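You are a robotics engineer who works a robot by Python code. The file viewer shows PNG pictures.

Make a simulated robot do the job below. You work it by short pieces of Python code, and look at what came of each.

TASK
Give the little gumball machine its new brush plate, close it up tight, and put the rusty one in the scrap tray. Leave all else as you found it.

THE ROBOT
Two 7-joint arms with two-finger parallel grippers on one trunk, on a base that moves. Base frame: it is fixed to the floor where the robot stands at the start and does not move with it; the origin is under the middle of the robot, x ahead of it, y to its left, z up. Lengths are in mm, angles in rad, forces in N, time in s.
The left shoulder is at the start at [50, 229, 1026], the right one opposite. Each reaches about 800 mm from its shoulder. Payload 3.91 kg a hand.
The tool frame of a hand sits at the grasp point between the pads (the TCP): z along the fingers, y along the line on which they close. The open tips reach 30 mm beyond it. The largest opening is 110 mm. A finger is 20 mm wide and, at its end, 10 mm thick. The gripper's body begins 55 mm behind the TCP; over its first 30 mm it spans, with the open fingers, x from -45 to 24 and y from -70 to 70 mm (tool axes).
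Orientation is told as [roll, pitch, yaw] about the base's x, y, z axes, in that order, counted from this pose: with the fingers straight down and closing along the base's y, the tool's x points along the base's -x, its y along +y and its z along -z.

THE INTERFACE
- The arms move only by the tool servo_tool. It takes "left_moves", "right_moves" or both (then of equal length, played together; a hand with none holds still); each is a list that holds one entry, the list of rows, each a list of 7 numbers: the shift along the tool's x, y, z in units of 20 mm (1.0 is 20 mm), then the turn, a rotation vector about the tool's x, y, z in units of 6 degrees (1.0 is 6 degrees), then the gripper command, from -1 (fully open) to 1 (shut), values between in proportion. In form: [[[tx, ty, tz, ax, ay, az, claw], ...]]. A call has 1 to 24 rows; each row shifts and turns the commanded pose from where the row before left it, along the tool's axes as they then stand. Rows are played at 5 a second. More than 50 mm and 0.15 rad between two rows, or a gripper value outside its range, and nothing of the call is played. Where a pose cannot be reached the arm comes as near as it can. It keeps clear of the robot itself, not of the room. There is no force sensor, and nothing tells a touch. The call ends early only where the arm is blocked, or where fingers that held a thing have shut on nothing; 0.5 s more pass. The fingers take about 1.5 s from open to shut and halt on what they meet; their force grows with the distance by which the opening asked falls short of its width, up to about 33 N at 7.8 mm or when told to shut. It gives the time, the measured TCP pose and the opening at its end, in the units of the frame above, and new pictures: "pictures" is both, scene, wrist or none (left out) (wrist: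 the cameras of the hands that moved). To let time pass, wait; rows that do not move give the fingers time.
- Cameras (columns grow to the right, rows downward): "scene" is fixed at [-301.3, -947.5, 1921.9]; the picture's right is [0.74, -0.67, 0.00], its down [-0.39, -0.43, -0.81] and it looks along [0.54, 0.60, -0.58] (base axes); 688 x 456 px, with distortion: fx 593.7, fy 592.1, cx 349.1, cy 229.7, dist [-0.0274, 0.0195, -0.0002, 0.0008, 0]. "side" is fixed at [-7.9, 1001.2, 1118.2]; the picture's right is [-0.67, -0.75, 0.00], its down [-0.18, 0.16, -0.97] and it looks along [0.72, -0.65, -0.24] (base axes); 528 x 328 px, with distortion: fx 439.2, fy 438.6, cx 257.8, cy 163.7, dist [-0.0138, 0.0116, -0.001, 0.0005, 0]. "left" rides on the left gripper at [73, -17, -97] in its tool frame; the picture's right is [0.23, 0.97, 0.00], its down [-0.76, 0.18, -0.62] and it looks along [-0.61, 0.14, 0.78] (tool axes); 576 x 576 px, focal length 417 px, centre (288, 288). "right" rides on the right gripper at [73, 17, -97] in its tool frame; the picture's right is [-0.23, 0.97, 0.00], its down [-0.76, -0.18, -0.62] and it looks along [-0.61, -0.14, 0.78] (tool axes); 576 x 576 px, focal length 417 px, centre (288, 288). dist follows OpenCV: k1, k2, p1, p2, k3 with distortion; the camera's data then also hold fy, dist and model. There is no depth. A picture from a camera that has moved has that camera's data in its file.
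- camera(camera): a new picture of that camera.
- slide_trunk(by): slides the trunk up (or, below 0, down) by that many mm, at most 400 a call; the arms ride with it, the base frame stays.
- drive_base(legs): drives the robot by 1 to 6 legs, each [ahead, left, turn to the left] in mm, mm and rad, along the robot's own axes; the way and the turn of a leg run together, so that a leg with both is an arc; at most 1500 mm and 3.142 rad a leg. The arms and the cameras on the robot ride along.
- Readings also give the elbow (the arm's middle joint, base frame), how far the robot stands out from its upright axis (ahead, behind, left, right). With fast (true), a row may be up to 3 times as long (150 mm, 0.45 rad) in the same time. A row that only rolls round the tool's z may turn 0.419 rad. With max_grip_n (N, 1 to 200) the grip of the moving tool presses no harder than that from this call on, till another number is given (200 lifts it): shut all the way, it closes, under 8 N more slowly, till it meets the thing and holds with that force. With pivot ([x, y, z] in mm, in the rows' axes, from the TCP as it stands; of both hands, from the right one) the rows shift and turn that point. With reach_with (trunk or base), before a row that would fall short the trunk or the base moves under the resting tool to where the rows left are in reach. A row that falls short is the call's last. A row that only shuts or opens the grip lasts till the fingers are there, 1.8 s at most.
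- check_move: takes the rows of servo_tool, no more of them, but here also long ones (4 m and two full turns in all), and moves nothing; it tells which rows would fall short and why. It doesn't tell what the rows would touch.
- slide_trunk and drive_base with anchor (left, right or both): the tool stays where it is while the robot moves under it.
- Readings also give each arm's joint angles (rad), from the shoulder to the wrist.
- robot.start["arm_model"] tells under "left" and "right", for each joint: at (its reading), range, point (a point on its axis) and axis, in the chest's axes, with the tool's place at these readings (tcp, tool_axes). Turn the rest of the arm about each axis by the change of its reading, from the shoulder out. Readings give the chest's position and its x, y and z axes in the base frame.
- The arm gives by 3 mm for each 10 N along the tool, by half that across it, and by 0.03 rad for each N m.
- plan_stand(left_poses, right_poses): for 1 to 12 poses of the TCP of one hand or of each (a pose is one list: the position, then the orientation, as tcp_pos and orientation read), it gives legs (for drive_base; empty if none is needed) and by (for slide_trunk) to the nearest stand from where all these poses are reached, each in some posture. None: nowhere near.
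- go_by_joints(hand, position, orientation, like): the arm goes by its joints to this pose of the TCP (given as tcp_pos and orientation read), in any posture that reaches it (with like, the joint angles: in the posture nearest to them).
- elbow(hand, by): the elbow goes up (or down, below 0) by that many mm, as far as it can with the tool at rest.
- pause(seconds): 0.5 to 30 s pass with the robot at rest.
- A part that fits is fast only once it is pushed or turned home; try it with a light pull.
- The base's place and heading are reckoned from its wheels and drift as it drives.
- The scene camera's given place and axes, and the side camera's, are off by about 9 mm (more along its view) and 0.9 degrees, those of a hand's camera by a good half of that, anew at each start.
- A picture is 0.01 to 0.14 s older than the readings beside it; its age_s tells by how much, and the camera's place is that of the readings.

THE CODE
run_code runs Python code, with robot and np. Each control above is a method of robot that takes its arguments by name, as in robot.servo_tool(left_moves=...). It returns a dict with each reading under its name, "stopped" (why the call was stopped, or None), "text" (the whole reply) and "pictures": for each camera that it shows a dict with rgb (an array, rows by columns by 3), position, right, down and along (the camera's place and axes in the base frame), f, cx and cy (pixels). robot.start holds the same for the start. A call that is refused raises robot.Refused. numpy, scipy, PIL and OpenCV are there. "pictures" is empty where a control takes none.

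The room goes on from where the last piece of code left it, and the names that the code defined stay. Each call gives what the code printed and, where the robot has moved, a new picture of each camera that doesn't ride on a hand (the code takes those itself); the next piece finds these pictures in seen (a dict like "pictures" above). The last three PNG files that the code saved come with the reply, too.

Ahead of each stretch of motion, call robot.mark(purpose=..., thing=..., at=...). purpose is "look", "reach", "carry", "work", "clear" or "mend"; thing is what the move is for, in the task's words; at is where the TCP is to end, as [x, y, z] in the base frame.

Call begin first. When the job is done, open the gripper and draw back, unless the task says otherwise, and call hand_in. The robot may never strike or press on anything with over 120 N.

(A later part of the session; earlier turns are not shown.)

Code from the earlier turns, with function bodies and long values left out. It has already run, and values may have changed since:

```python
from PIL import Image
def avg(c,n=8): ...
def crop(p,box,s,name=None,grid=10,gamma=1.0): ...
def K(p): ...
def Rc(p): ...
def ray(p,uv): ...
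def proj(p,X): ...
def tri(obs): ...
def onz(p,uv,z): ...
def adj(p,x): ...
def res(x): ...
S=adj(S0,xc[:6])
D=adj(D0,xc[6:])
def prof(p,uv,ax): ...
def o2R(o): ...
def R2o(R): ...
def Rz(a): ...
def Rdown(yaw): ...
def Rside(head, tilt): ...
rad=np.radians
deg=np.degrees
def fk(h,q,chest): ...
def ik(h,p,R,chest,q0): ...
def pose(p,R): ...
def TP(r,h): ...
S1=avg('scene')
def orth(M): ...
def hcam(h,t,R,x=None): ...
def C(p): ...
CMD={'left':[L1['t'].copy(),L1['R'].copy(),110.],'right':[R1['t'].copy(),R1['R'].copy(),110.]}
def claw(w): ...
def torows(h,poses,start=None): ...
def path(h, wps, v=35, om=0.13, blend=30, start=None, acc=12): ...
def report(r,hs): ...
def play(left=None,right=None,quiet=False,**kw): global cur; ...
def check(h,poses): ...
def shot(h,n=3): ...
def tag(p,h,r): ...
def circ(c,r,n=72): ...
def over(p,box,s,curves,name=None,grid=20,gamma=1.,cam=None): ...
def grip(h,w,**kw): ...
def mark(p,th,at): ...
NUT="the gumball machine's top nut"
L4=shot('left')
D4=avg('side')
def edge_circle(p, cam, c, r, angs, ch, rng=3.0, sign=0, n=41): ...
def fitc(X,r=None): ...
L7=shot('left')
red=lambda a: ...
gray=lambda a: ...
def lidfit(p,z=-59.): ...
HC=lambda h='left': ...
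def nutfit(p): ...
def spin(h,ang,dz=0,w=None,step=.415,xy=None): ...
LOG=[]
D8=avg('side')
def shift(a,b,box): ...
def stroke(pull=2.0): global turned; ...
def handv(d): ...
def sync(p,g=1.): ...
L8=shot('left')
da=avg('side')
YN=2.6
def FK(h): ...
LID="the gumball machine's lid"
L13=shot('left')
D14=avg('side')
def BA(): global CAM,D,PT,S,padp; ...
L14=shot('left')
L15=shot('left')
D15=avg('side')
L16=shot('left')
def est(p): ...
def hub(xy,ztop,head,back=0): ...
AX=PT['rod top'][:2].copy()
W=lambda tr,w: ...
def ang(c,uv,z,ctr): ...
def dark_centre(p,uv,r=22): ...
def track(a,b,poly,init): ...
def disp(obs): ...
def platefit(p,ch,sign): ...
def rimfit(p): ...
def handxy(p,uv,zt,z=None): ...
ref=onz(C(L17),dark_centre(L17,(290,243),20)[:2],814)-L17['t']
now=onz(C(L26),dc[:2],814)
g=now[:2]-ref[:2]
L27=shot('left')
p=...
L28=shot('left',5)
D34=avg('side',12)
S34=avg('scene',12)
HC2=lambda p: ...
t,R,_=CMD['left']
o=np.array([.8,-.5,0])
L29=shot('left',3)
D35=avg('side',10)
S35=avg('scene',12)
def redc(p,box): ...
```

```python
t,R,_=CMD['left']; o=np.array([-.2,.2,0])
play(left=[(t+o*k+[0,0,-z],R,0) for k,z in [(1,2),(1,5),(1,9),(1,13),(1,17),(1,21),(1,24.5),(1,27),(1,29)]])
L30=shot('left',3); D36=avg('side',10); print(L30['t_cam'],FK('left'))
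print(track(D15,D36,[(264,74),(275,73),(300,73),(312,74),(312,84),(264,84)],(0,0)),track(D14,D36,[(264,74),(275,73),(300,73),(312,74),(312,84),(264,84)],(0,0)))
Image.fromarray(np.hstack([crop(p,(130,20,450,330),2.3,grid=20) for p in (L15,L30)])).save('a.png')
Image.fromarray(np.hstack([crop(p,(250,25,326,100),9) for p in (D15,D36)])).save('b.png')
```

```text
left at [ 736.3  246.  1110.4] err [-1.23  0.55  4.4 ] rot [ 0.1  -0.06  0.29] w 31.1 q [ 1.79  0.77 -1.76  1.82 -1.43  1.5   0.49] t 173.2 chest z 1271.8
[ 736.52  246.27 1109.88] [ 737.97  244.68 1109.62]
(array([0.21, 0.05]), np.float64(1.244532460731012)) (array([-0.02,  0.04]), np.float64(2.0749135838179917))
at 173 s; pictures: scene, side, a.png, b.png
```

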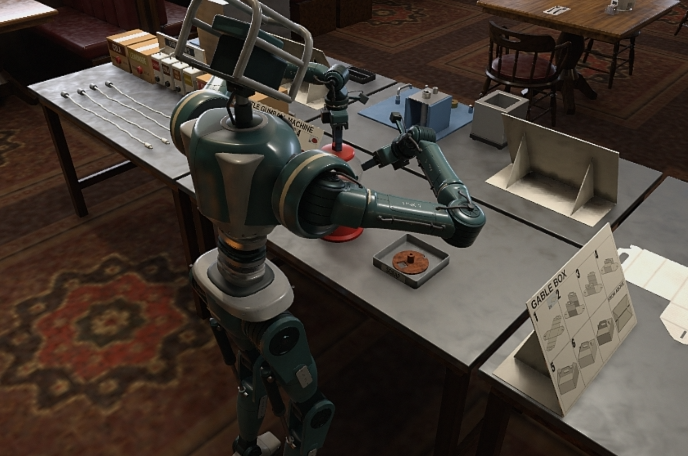

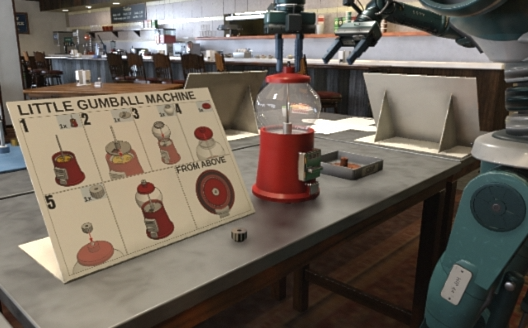

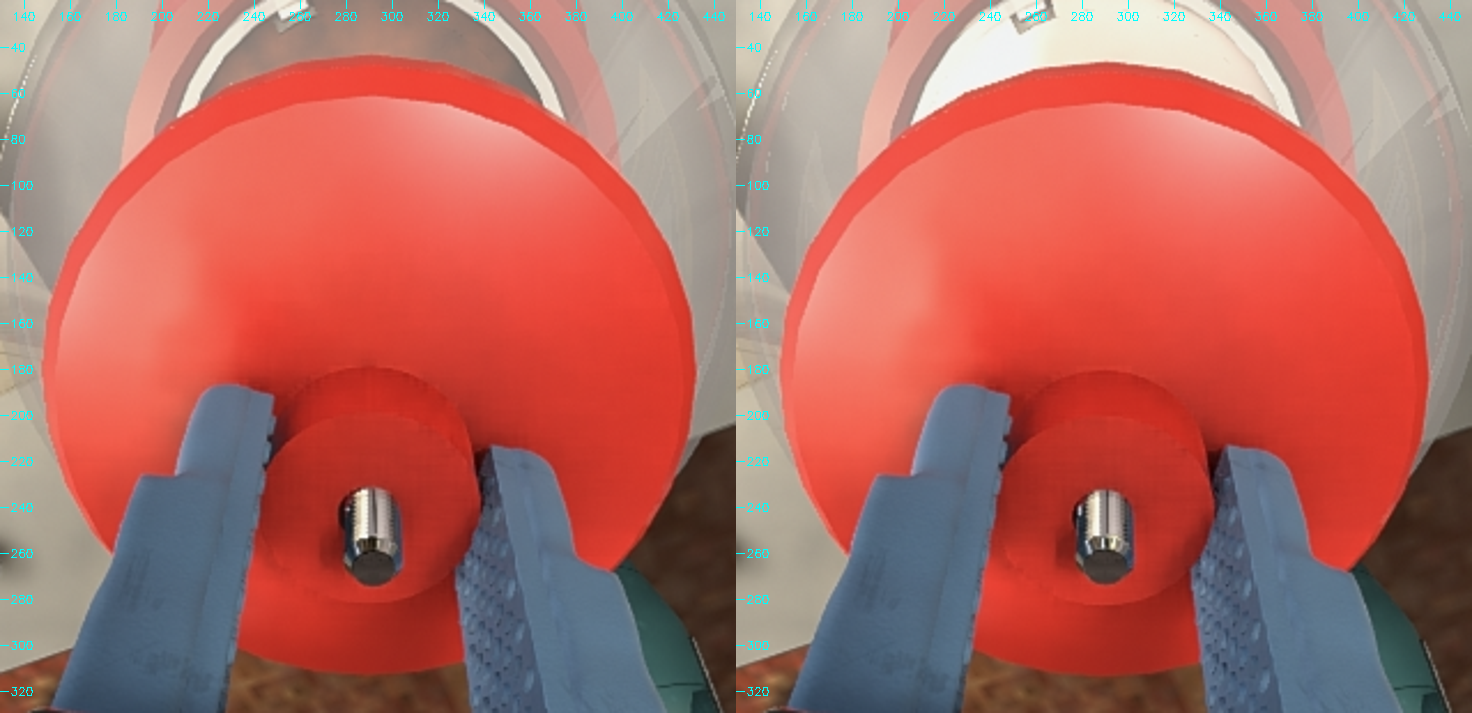

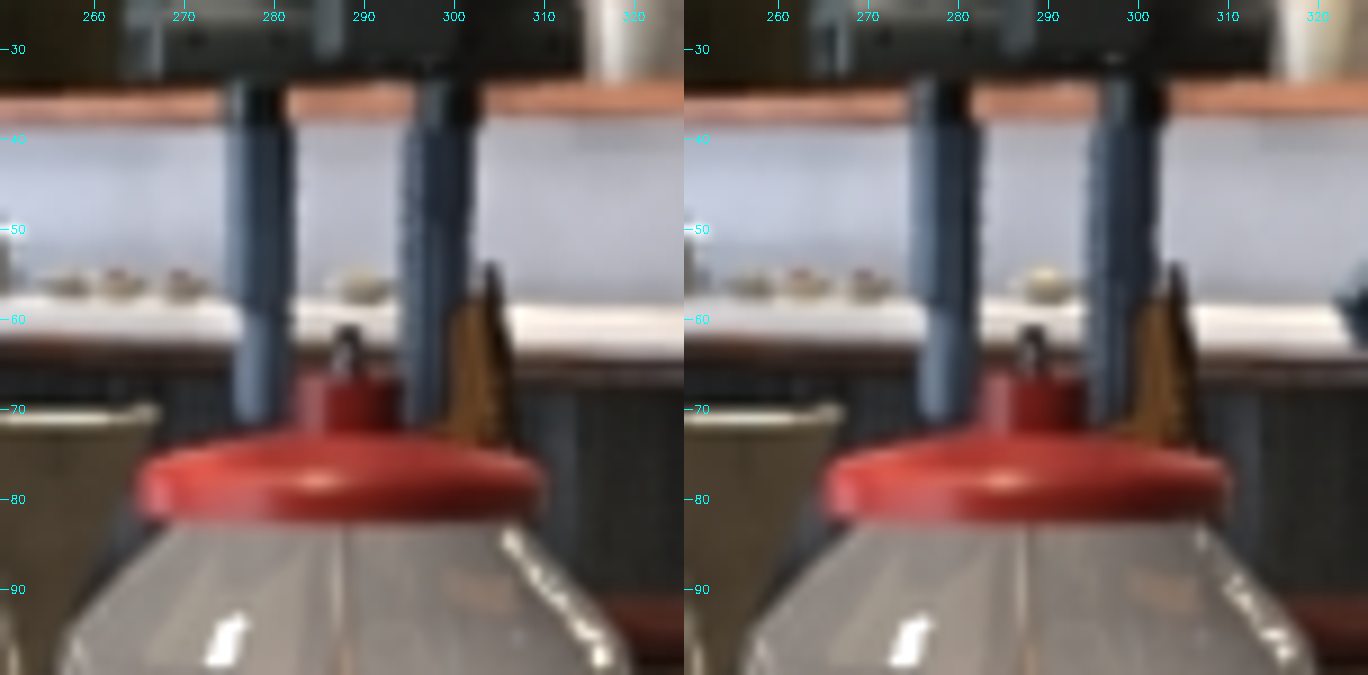

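```python
t,R,_=CMD['left']; t=t+[0,0,3]; NUTXY=PT['nut table'][:2].copy()
mark('clear',LID,[*AX,1160])
play(left=[(t,R,0),(t,R,48)]); L31=shot('left'); sync(L31,.8)
mark('reach',NUT,[*NUTXY,812.5])
p=path('left',[([*AX,1160],None,48),([640,440,1150],Rdown(YN),48),([*NUTXY,960],None,48),([*NUTXY,838],None,46)],blend=35,v=42)
check('left',p); play(left=p)
L32=shot('left'); print(L32['t_cam'],FK('left')); sync(L32,1.)
u=proj(C(L32),PT['nut table'])[0]; print(u)
f=fitc(edge_circle(L32,C(L32),PT['nut table'],14.5,rad(deg(YN)+12+np.arange(-85,86,3)),gray,rng=3,sign=1)); print(f)
over(L32,(220,140,360,290),6,[circ([f[0],f[1],PT['nut table'][2]],14.5),circ([f[0],f[1],PT['nut table'][2]],4.3,16)],'a.png',gamma=.6)
```

```text
left at [ 736.1  246.7 1110.8] err [-1.43  1.25  1.8 ] rot [ 0.1  -0.06  0.29] w 48.6 q [ 1.79  0.77 -1.76  1.82 -1.43  1.5   0.48] t 174.0 chest z 1271.6
every row is in reach
left at [592.  513.4 836.7] err [ 0.08 -1.57 -1.3 ] rot [ 0.11  0.07 -0.4 ] w 44.9 q [ 1.32  1.39 -2.15  1.75 -1.82  0.78 -0.07] t 177.9 chest z 1272.7
[593.28 512.85 837.22] [594.68 512.71 836.38]
[285.62 217.46]
[591.69 514.8   14.43   0.19]
at 178 s; pictures: scene, side, a.png
```

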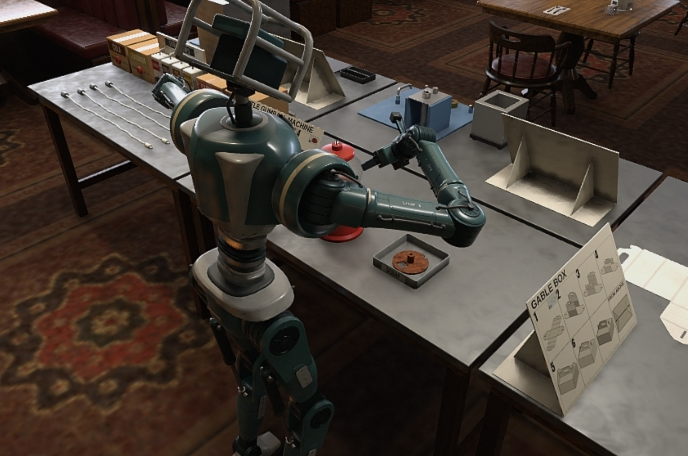

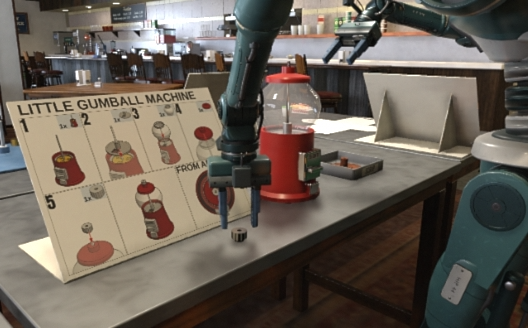

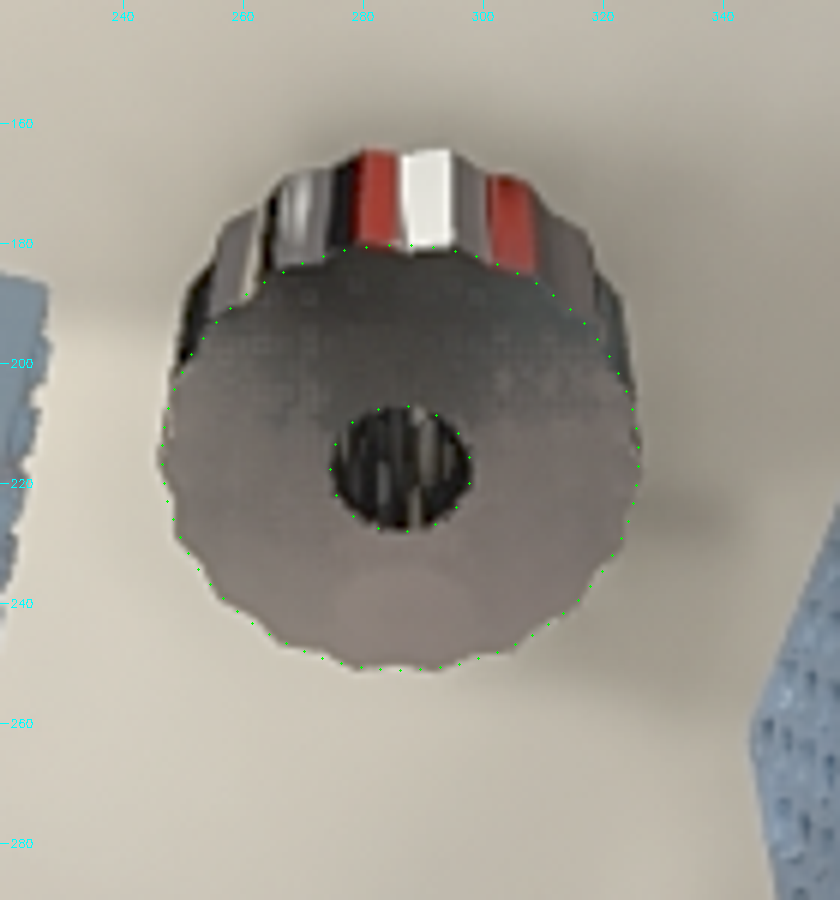

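```python
g=f[:2].copy()
p=path('left',[([*g,812.5],Rdown(YN),44)],acc=7); play(left=p+[(p[-1][0],p[-1][1],0)])
L33=shot('left'); print(L33['t_cam']); sync(L33,.4)
YE=4.93
mark('carry',NUT,[*AX,1128])
p=path('left',[([*g,960],Rdown(YN+.5),0),([640,440,1155],Rdown(YN+1.4),0),([*AX,1163],Rdown(YE),0),([*AX,1142],None,0)],blend=40,acc=7,v=38,om=.14)
print([tuple(x[0].round()) for x in p[-6:]])
check('left',p); play(left=p)
L34=shot('left',5); D37=avg('side',12); S37=avg('scene',12); print(L34['t_cam'],FK('left'))
cc=HC2(L34); z=est(L34)[2]
kn=fitc(edge_circle(L34,cc,[0,0,1090-z],16,rad(deg(YE)+192+np.arange(-70,71,4)),lambda a:a[...,0]+a[...,1],rng=2.2),16); print('knob',kn)
lf=fitc(edge_circle(L34,cc,[0,0,1060-z],52.5,rad(deg(YE)+192+np.arange(-125,126,3)),red,rng=4,sign=-1)); print('lid',lf)
for p_,zz in [(L7,1125.8),(LOG[0][1],1127.3),(LOG[1][1],1128.2),(L8,1153.3)]:
    print(fitc(edge_circle(p_,HC2(p_),[0,0,1060-zz],52.5,rad(deg(YE)+192+np.arange(-125,126,3)),red,rng=4,sign=-1)))
Image.fromarray(np.hstack([crop(L33,(220,120,360,310),5,grid=10,gamma=.7),over(L34,(220,120,360,310),5,[circ([kn[0],kn[1],1090-z],16),circ([0,0,-14.2],4.3,16),circ([0,0,-14.2],14.5)],cam=cc,grid=10)])).save('a.png')
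Image.fromarray(np.hstack([crop(D37,(263,30,313,85),14),crop(S37,(312,105,362,160),14)])).save('b.png')
```

```text
left at [590.3 516.1 810.3] err [-1.39  1.3  -2.2 ] rot [-0.19 -0.09 -0.  ] w 28.6 q [ 1.26  1.33 -2.16  1.68 -1.81  0.7  -0.07] t 179.6 chest z 1272.7
[592.81 515.46 811.92]
[(np.float64(705.0), np.float64(310.0), np.float64(1160.0)), (np.float64(718.0), np.float64(283.0), np.float64(1161.0)), (np.float64(729.0), np.float64(262.0), np.float64(1162.0)), (np.float64(736.0), np.float64(248.0), np.float64(1160.0)), (np.float64(737.0), np.float64(246.0), np.float64(1149.0)), (np.float64(737.0), np.float64(246.0), np.float64(1142.0))]
every row is in reach
left at [ 735.7  248.7 1142.7] err [-1.23  2.95  0.7 ] rot [-0.22  0.19  0.3 ] w 28.5 q [ 1.78  0.78 -1.64  1.8  -1.41  1.61  2.81] t 184.4 chest z 1272.2
[ 737.35  249.68 1143.02] [ 737.95  246.8  1142.76]
knob [ 0.51 -0.98 16.    1.01]
lid [ 0.31 -3.9  53.42  0.2 ]
[ 0.99 -1.76 53.51  0.17]
[ 0.65 -0.62 53.57  0.15]
[ 0.72 -1.2  53.41  0.18]
[ 1.03 -1.17 53.44  0.17]
at 184 s; pictures: scene, side, a.png, b.png
```

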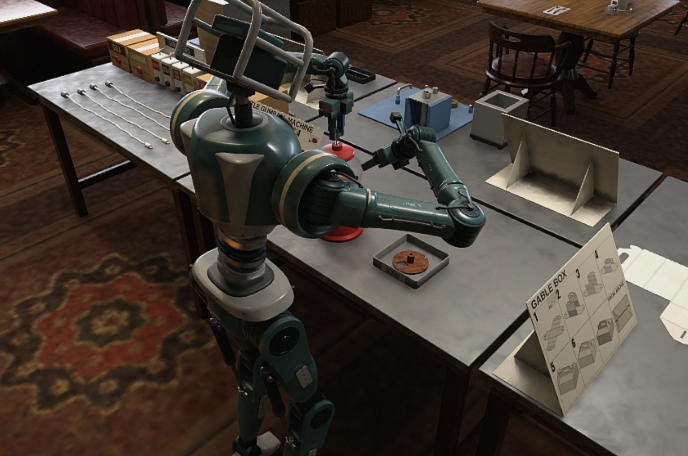

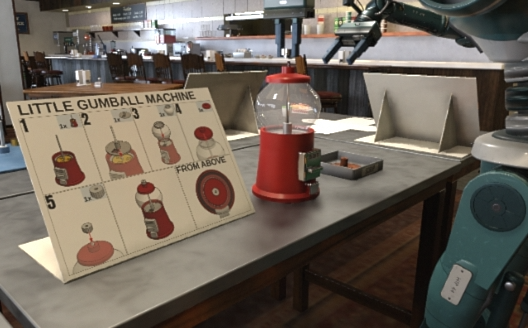

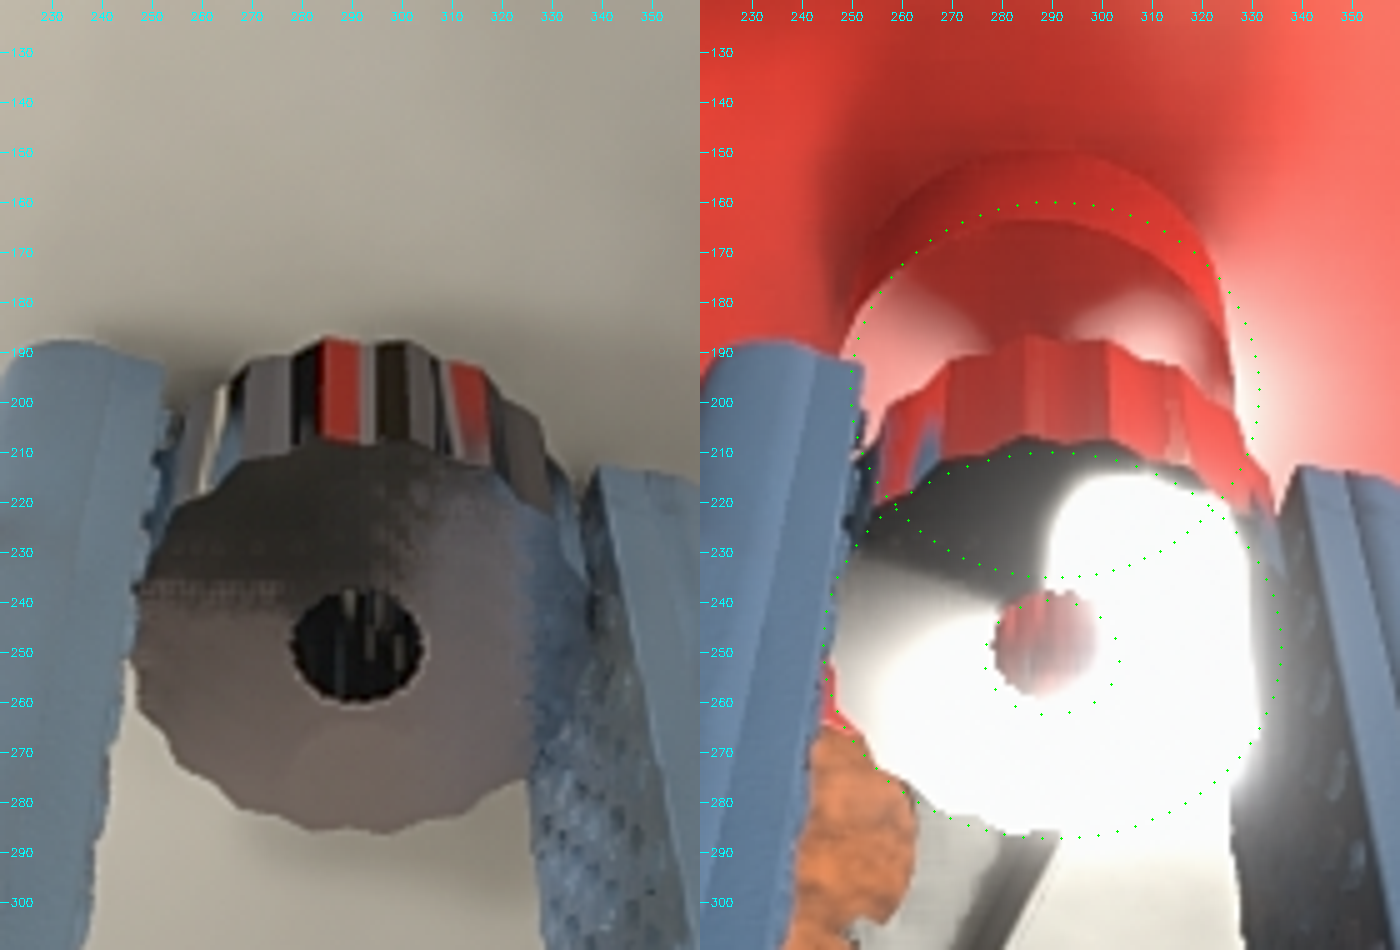

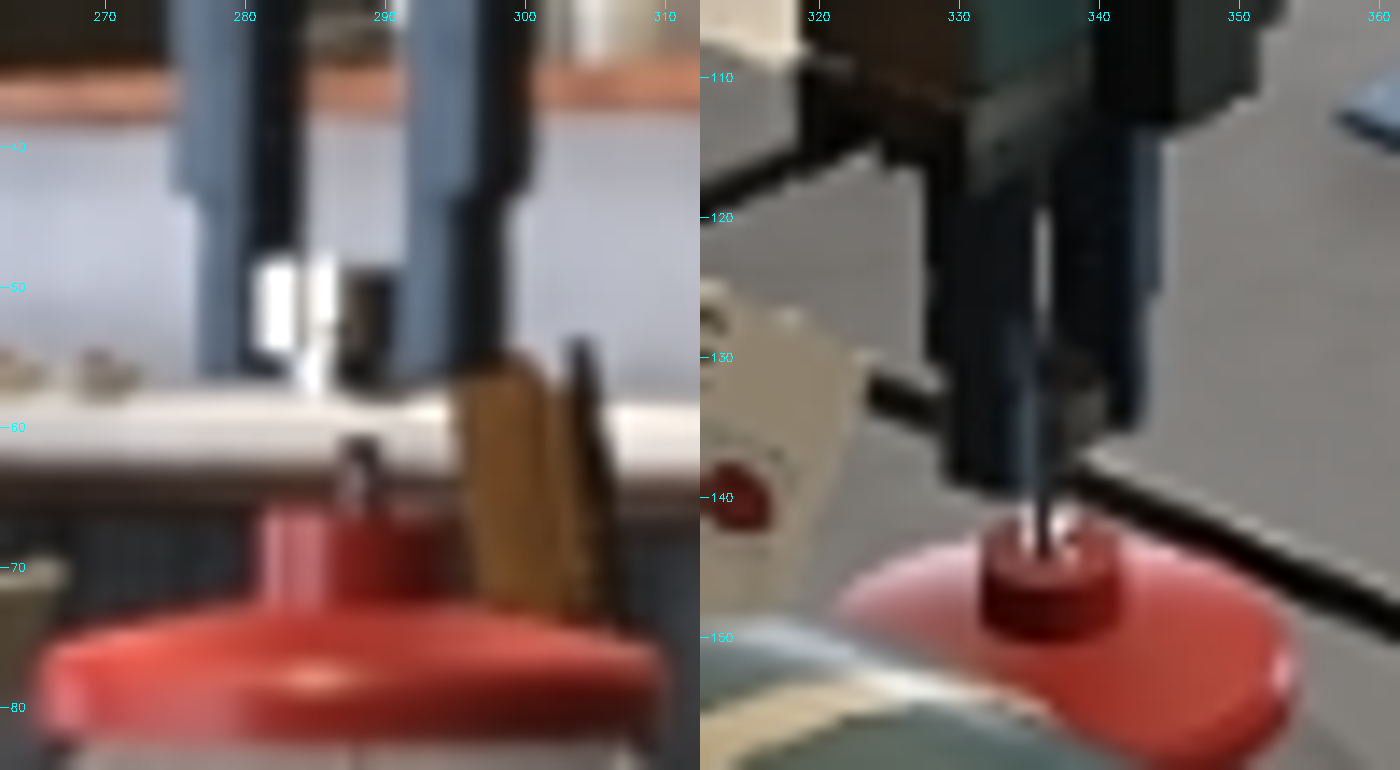

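```python
CMD['left'][0]=np.array([AX[0]+.4,AX[1]+2.8,1142.8]); CMD['left'][1]=orth(CMD['left'][1]+L34['R'])
t=CMD['left'][0]; R=Rdown(YE); o=np.array([-.4,-2.8,0])
play(left=[(t+o*k+[0,0,-z],R,0) for k,z in [(.6,.8),(1,2),(1,3.5),(1,5.5),(1,8),(1,10.5),(1,13),(1,15),(1,16)]])
L35=shot('left',3); D38=avg('side',10); print(L35['t_cam'],FK('left'))
def lidc(p,zz):
    yaw=deg(R2o(p['R'])[2]); return fitc(edge_circle(p,HC2(p),[0,0,1060-zz],53,rad(yaw+192+np.arange(-125,126,3)),red,rng=4,sign=-1))
print(lidc(L35,1128))
Image.fromarray(np.hstack([crop(p,(235,140,345,300),4.5,grid=10,gamma=.7) for p in (LOG[2][1],L34,L35)])).save('a.png')
Image.fromarray(np.hstack([crop(p,(270,25,308,90),12) for p in (D8,da,D38)])).save('b.png')
```

```text
left at [ 736.6  244.4 1127.7] err [-0.33 -1.35  0.9 ] rot [-0.14  0.09 -0.22] w 28.5 q [ 1.75  0.77 -1.66  1.81 -1.44  1.58  2.82] t 186.4 chest z 1271.3
[ 737.37  243.52 1128.13] [ 738.4   243.1  1127.74]
[ 0.17  0.29 53.58  0.17]
at 186 s; pictures: scene, side, a.png, b.png
```

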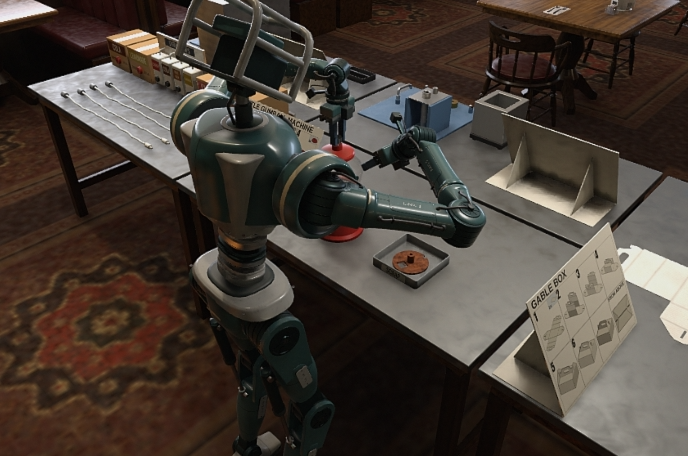

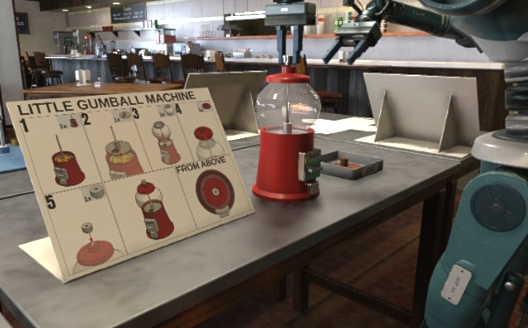

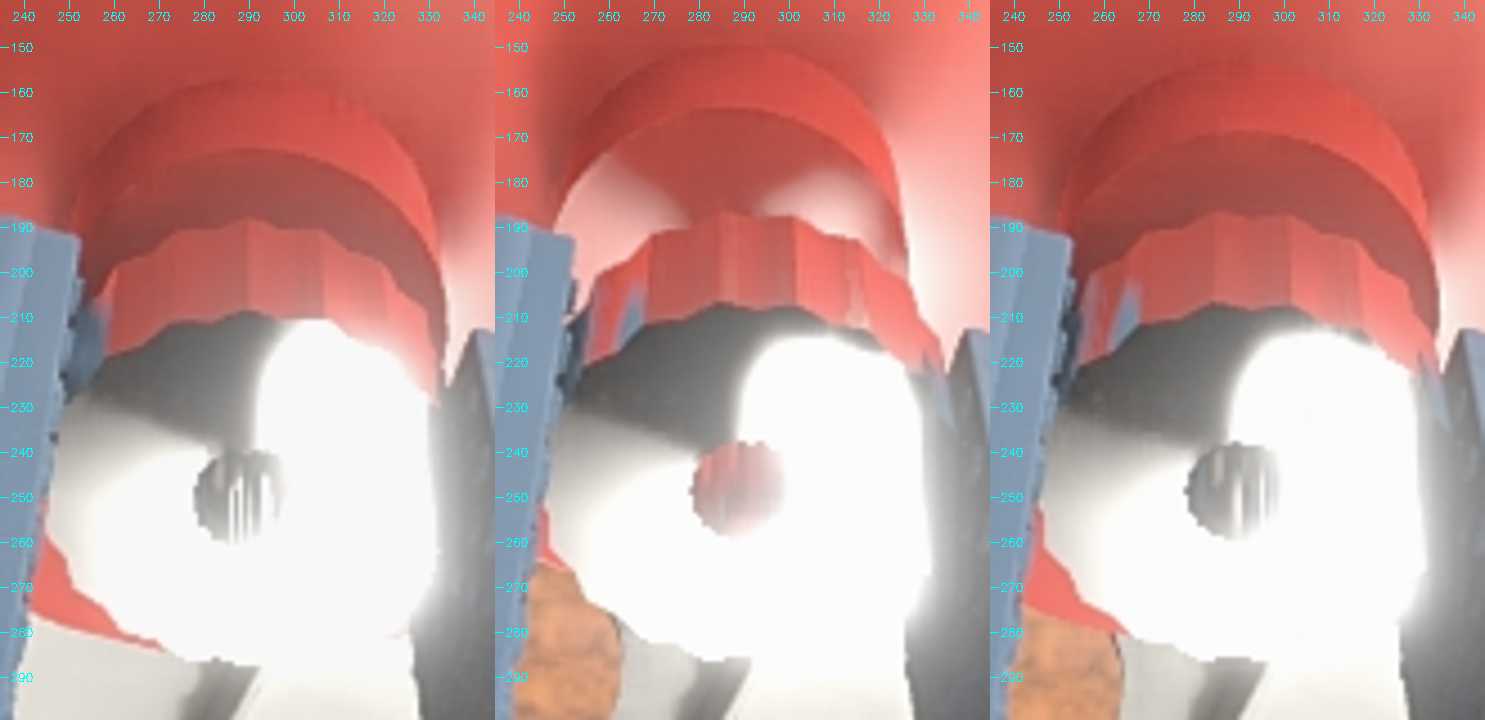

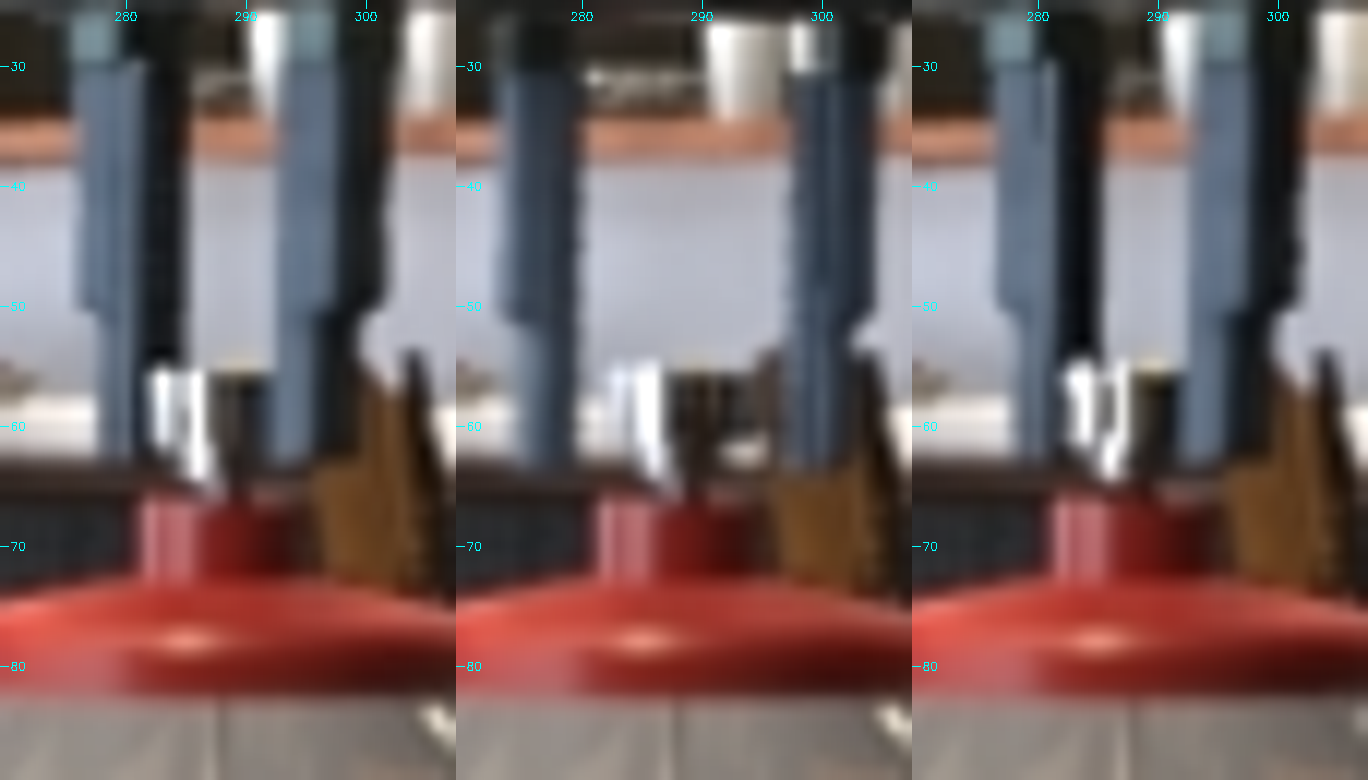

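```python
RM0=avg('right',4); DM0=D38
mark('work',NUT,[*AX,1126])
t,R,_=CMD['left']; CMD['left'][0]=np.array([737.2,244.4,t[2]])
p=[(np.array([737.,245.2,t[2]-.4]),Rz(-.1)@R,0)]; st0=CMD['left']; CMD['left']=list(p[0]); p+=spin('left',-5.45,-1.4); CMD['left']=st0
play(left=p); L36=shot('left'); D39=avg('side',10); print(L36['t_cam'],lidc(L36,1127)); down=5.55
def nuttop(d,u0=289,u1=292):
    g=d['rgb'][50:62,u0:u1,2].astype(float).mean(1); return np.round(g)
for d_ in (D4,da,D39): print(nuttop(d_))
print(track(D4,D39,[(264,12),(313,12),(313,25),(264,25)],(0,-1)))
Image.fromarray(np.hstack([crop(p,(235,140,345,300),4.5,grid=10,gamma=.7) for p in (L4,LOG[2][0],L36)])).save('a.png')
Image.fromarray(np.hstack([crop(p,(270,25,308,90),12) for p in (D4,da,D39)])).save('b.png')
RM1=avg('right',4); print(shift(RM0,RM1,(195,115,260,215))); crop(RM1,(130,0,460,280),3.5,'c.png',grid=20)
```

```text
left at [ 738.2  243.1 1126.6] err [ 1.2 -2.1  1.6] rot [-0.28 -0.29 -0.34] w 28.5 q [ 1.62  0.78 -1.5   1.81 -1.51  1.66 -2.73] t 190.2 chest z 1271.8
[ 738.57  244.86 1127.26] [ 0.31  0.55 53.62  0.14]
[196. 194. 193. 190. 181. 167. 148. 124.  77.  42.  38.  37.]
[196. 195. 194. 193. 188. 164.  69.  38.  40.  31.  26.  28.]
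[196. 195. 194. 187. 180. 191. 144.  68.  53.  53.  52.  52.]
(array([ 0.02, -0.77]), np.float64(2.1888935098844584))
(array([-0.07,  0.19], dtype=float32), 0.9769)
at 190 s; pictures: scene, side, a.png, b.png, c.png
```

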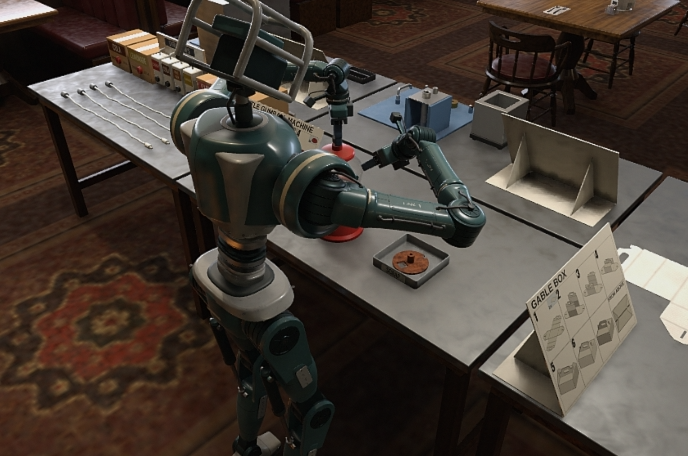

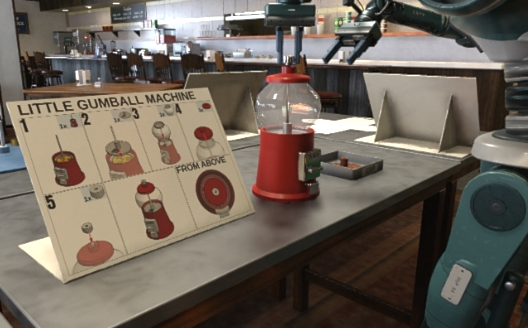

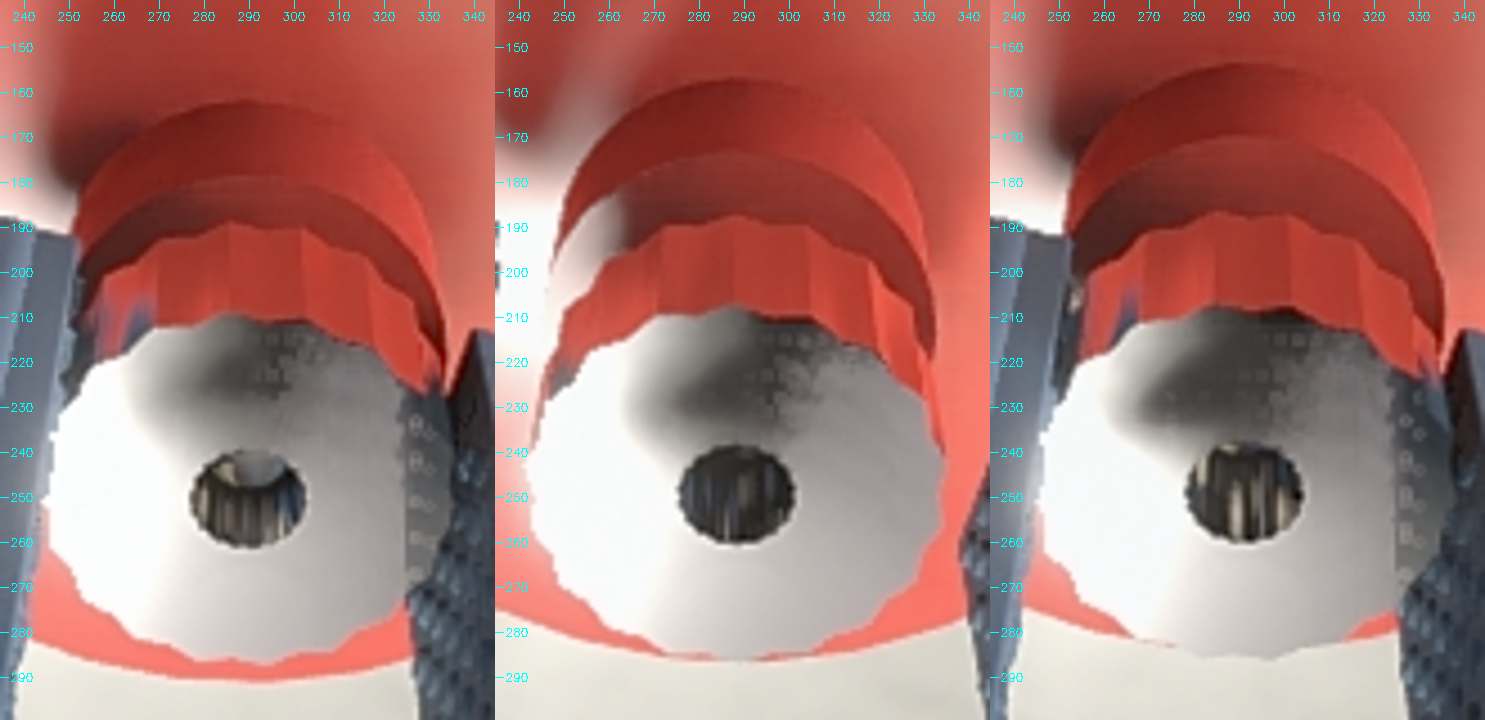

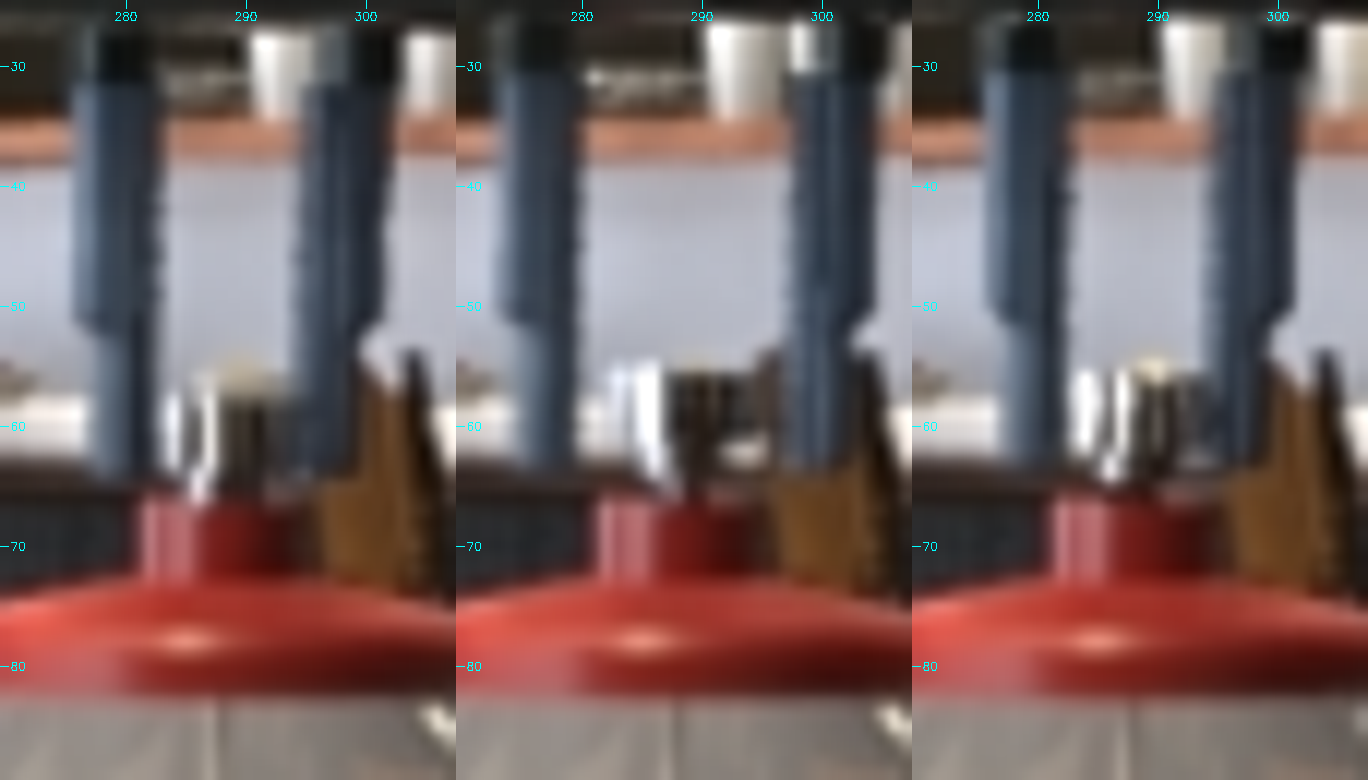

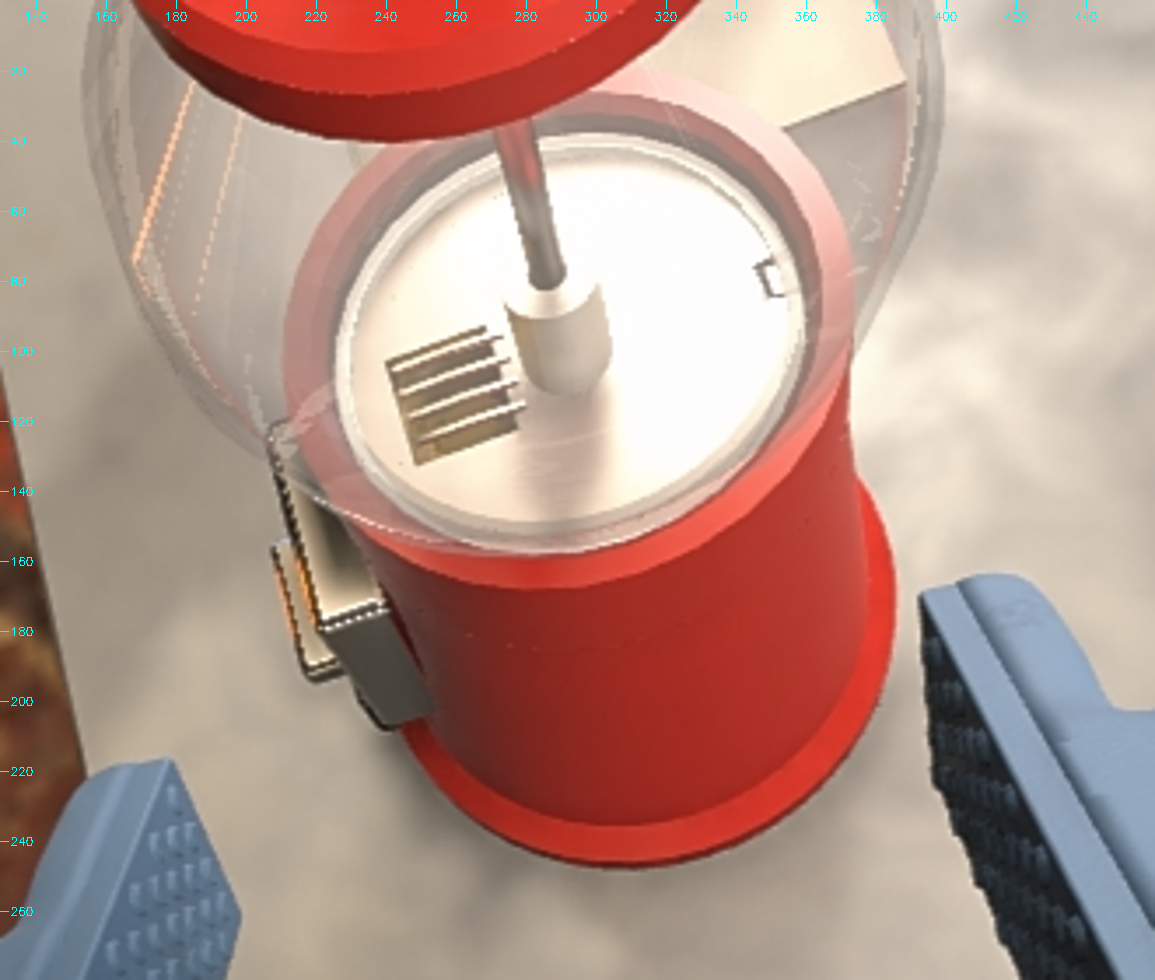

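```python
def rewind(z,ang=5.55):
    t,R,_=CMD['left']
    play(left=[(t,R,40)]+spin('left',ang,z-t[2],w=40,xy=AX)); return shot('left')
def cw(ang,dz,close=True,step=.415):
    global down
    t,R,_=CMD['left']
    play(left=([(t,R,0)] if close else [])+spin('left',-ang,-dz,w=0,step=step)); down+=ang
    b=shot('left'); d=avg('side',10); rm=avg('right',3)
    print('turns %.2f'%(down/2/np.pi),b['t_cam'],nuttop(d),'machine',shift(RM0,rm,(195,115,260,215))); return b,d
sync(L36,.7); T=[]
for i in range(2):
    mark('work',NUT,[*AX,1125.5])
    a=rewind(1127-.7*i); print(a['t_cam'],lidc(a,1127-.7*i))
    b,d=cw(5.55,1.2); T.append((a,b,d)); sync(b,.5)
    if np.abs(shift(RM0,avg('right',2),(195,115,260,215))[0]).max()>1.5: break
Image.fromarray(np.hstack([crop(p,(240,150,340,295),3.9,grid=10,gamma=.7) for p in (L4,LOG[0][0],T[0][1],T[-1][1])])).save('a.png')
Image.fromarray(np.hstack([crop(p,(270,25,308,90),12) for p in (D4,T[0][2],T[-1][2])])).save('b.png')
Image.fromarray(np.hstack([crop(p,(270,228,310,268),8,grid=10,gamma=.7) for p in (L4,LOG[0][0],LOG[1][0],T[0][1],T[-1][1])])).save('c.png')
```

```text
left at [ 735.1  246.3 1125.6] err [-1.83  0.55 -1.4 ] rot [0.2  0.07 0.6 ] w 39.6 q [ 1.75  0.78 -1.66  1.81 -1.44  1.58  2.82] t 194.0 chest z 1271.8
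[ 736.    247.86 1125.43] [ 1.52 -3.83 53.91  0.29]
left at [ 735.1  247.5 1124.5] err [-1.83  1.75 -1.3 ] rot [ 0.04  0.09 -0.15] w 28.9 q [ 1.63  0.78 -1.51  1.82 -1.5   1.66 -2.73] t 197.8 chest z 1270.3
turns 1.77 [ 735.61  248.25 1123.82] [196. 195. 193. 187. 178. 188. 155.  67.  41.  35.  31.  30.] machine (array([0.49, 0.4 ], dtype=float32), 0.949)
left at [ 736.8  247.3 1123.6] err [-0.13  1.55 -2.7 ] rot [ 0.13 -0.07  0.3 ] w 39.7 q [ 1.74  0.78 -1.65  1.81 -1.45  1.58  2.82] t 201.6 chest z 1270.5
[ 737.59  248.29 1124.51] [ 0.89 -3.68 54.07  0.3 ]
left at [ 736.3  247.2 1122.8] err [-0.63  1.45 -2.3 ] rot [0.27 0.22 0.23] w 29.2 q [ 1.62  0.78 -1.51  1.81 -1.51  1.66 -2.73] t 205.4 chest z 1272.3
turns 2.65 [ 736.39  246.58 1123.63] [197. 196. 194. 187. 178. 186. 163. 108.  52.  45.  48.  49.] machine (array([0.41, 0.56], dtype=float32), 0.9574)
at 205 s; pictures: scene, side, a.png, b.png, c.png
```

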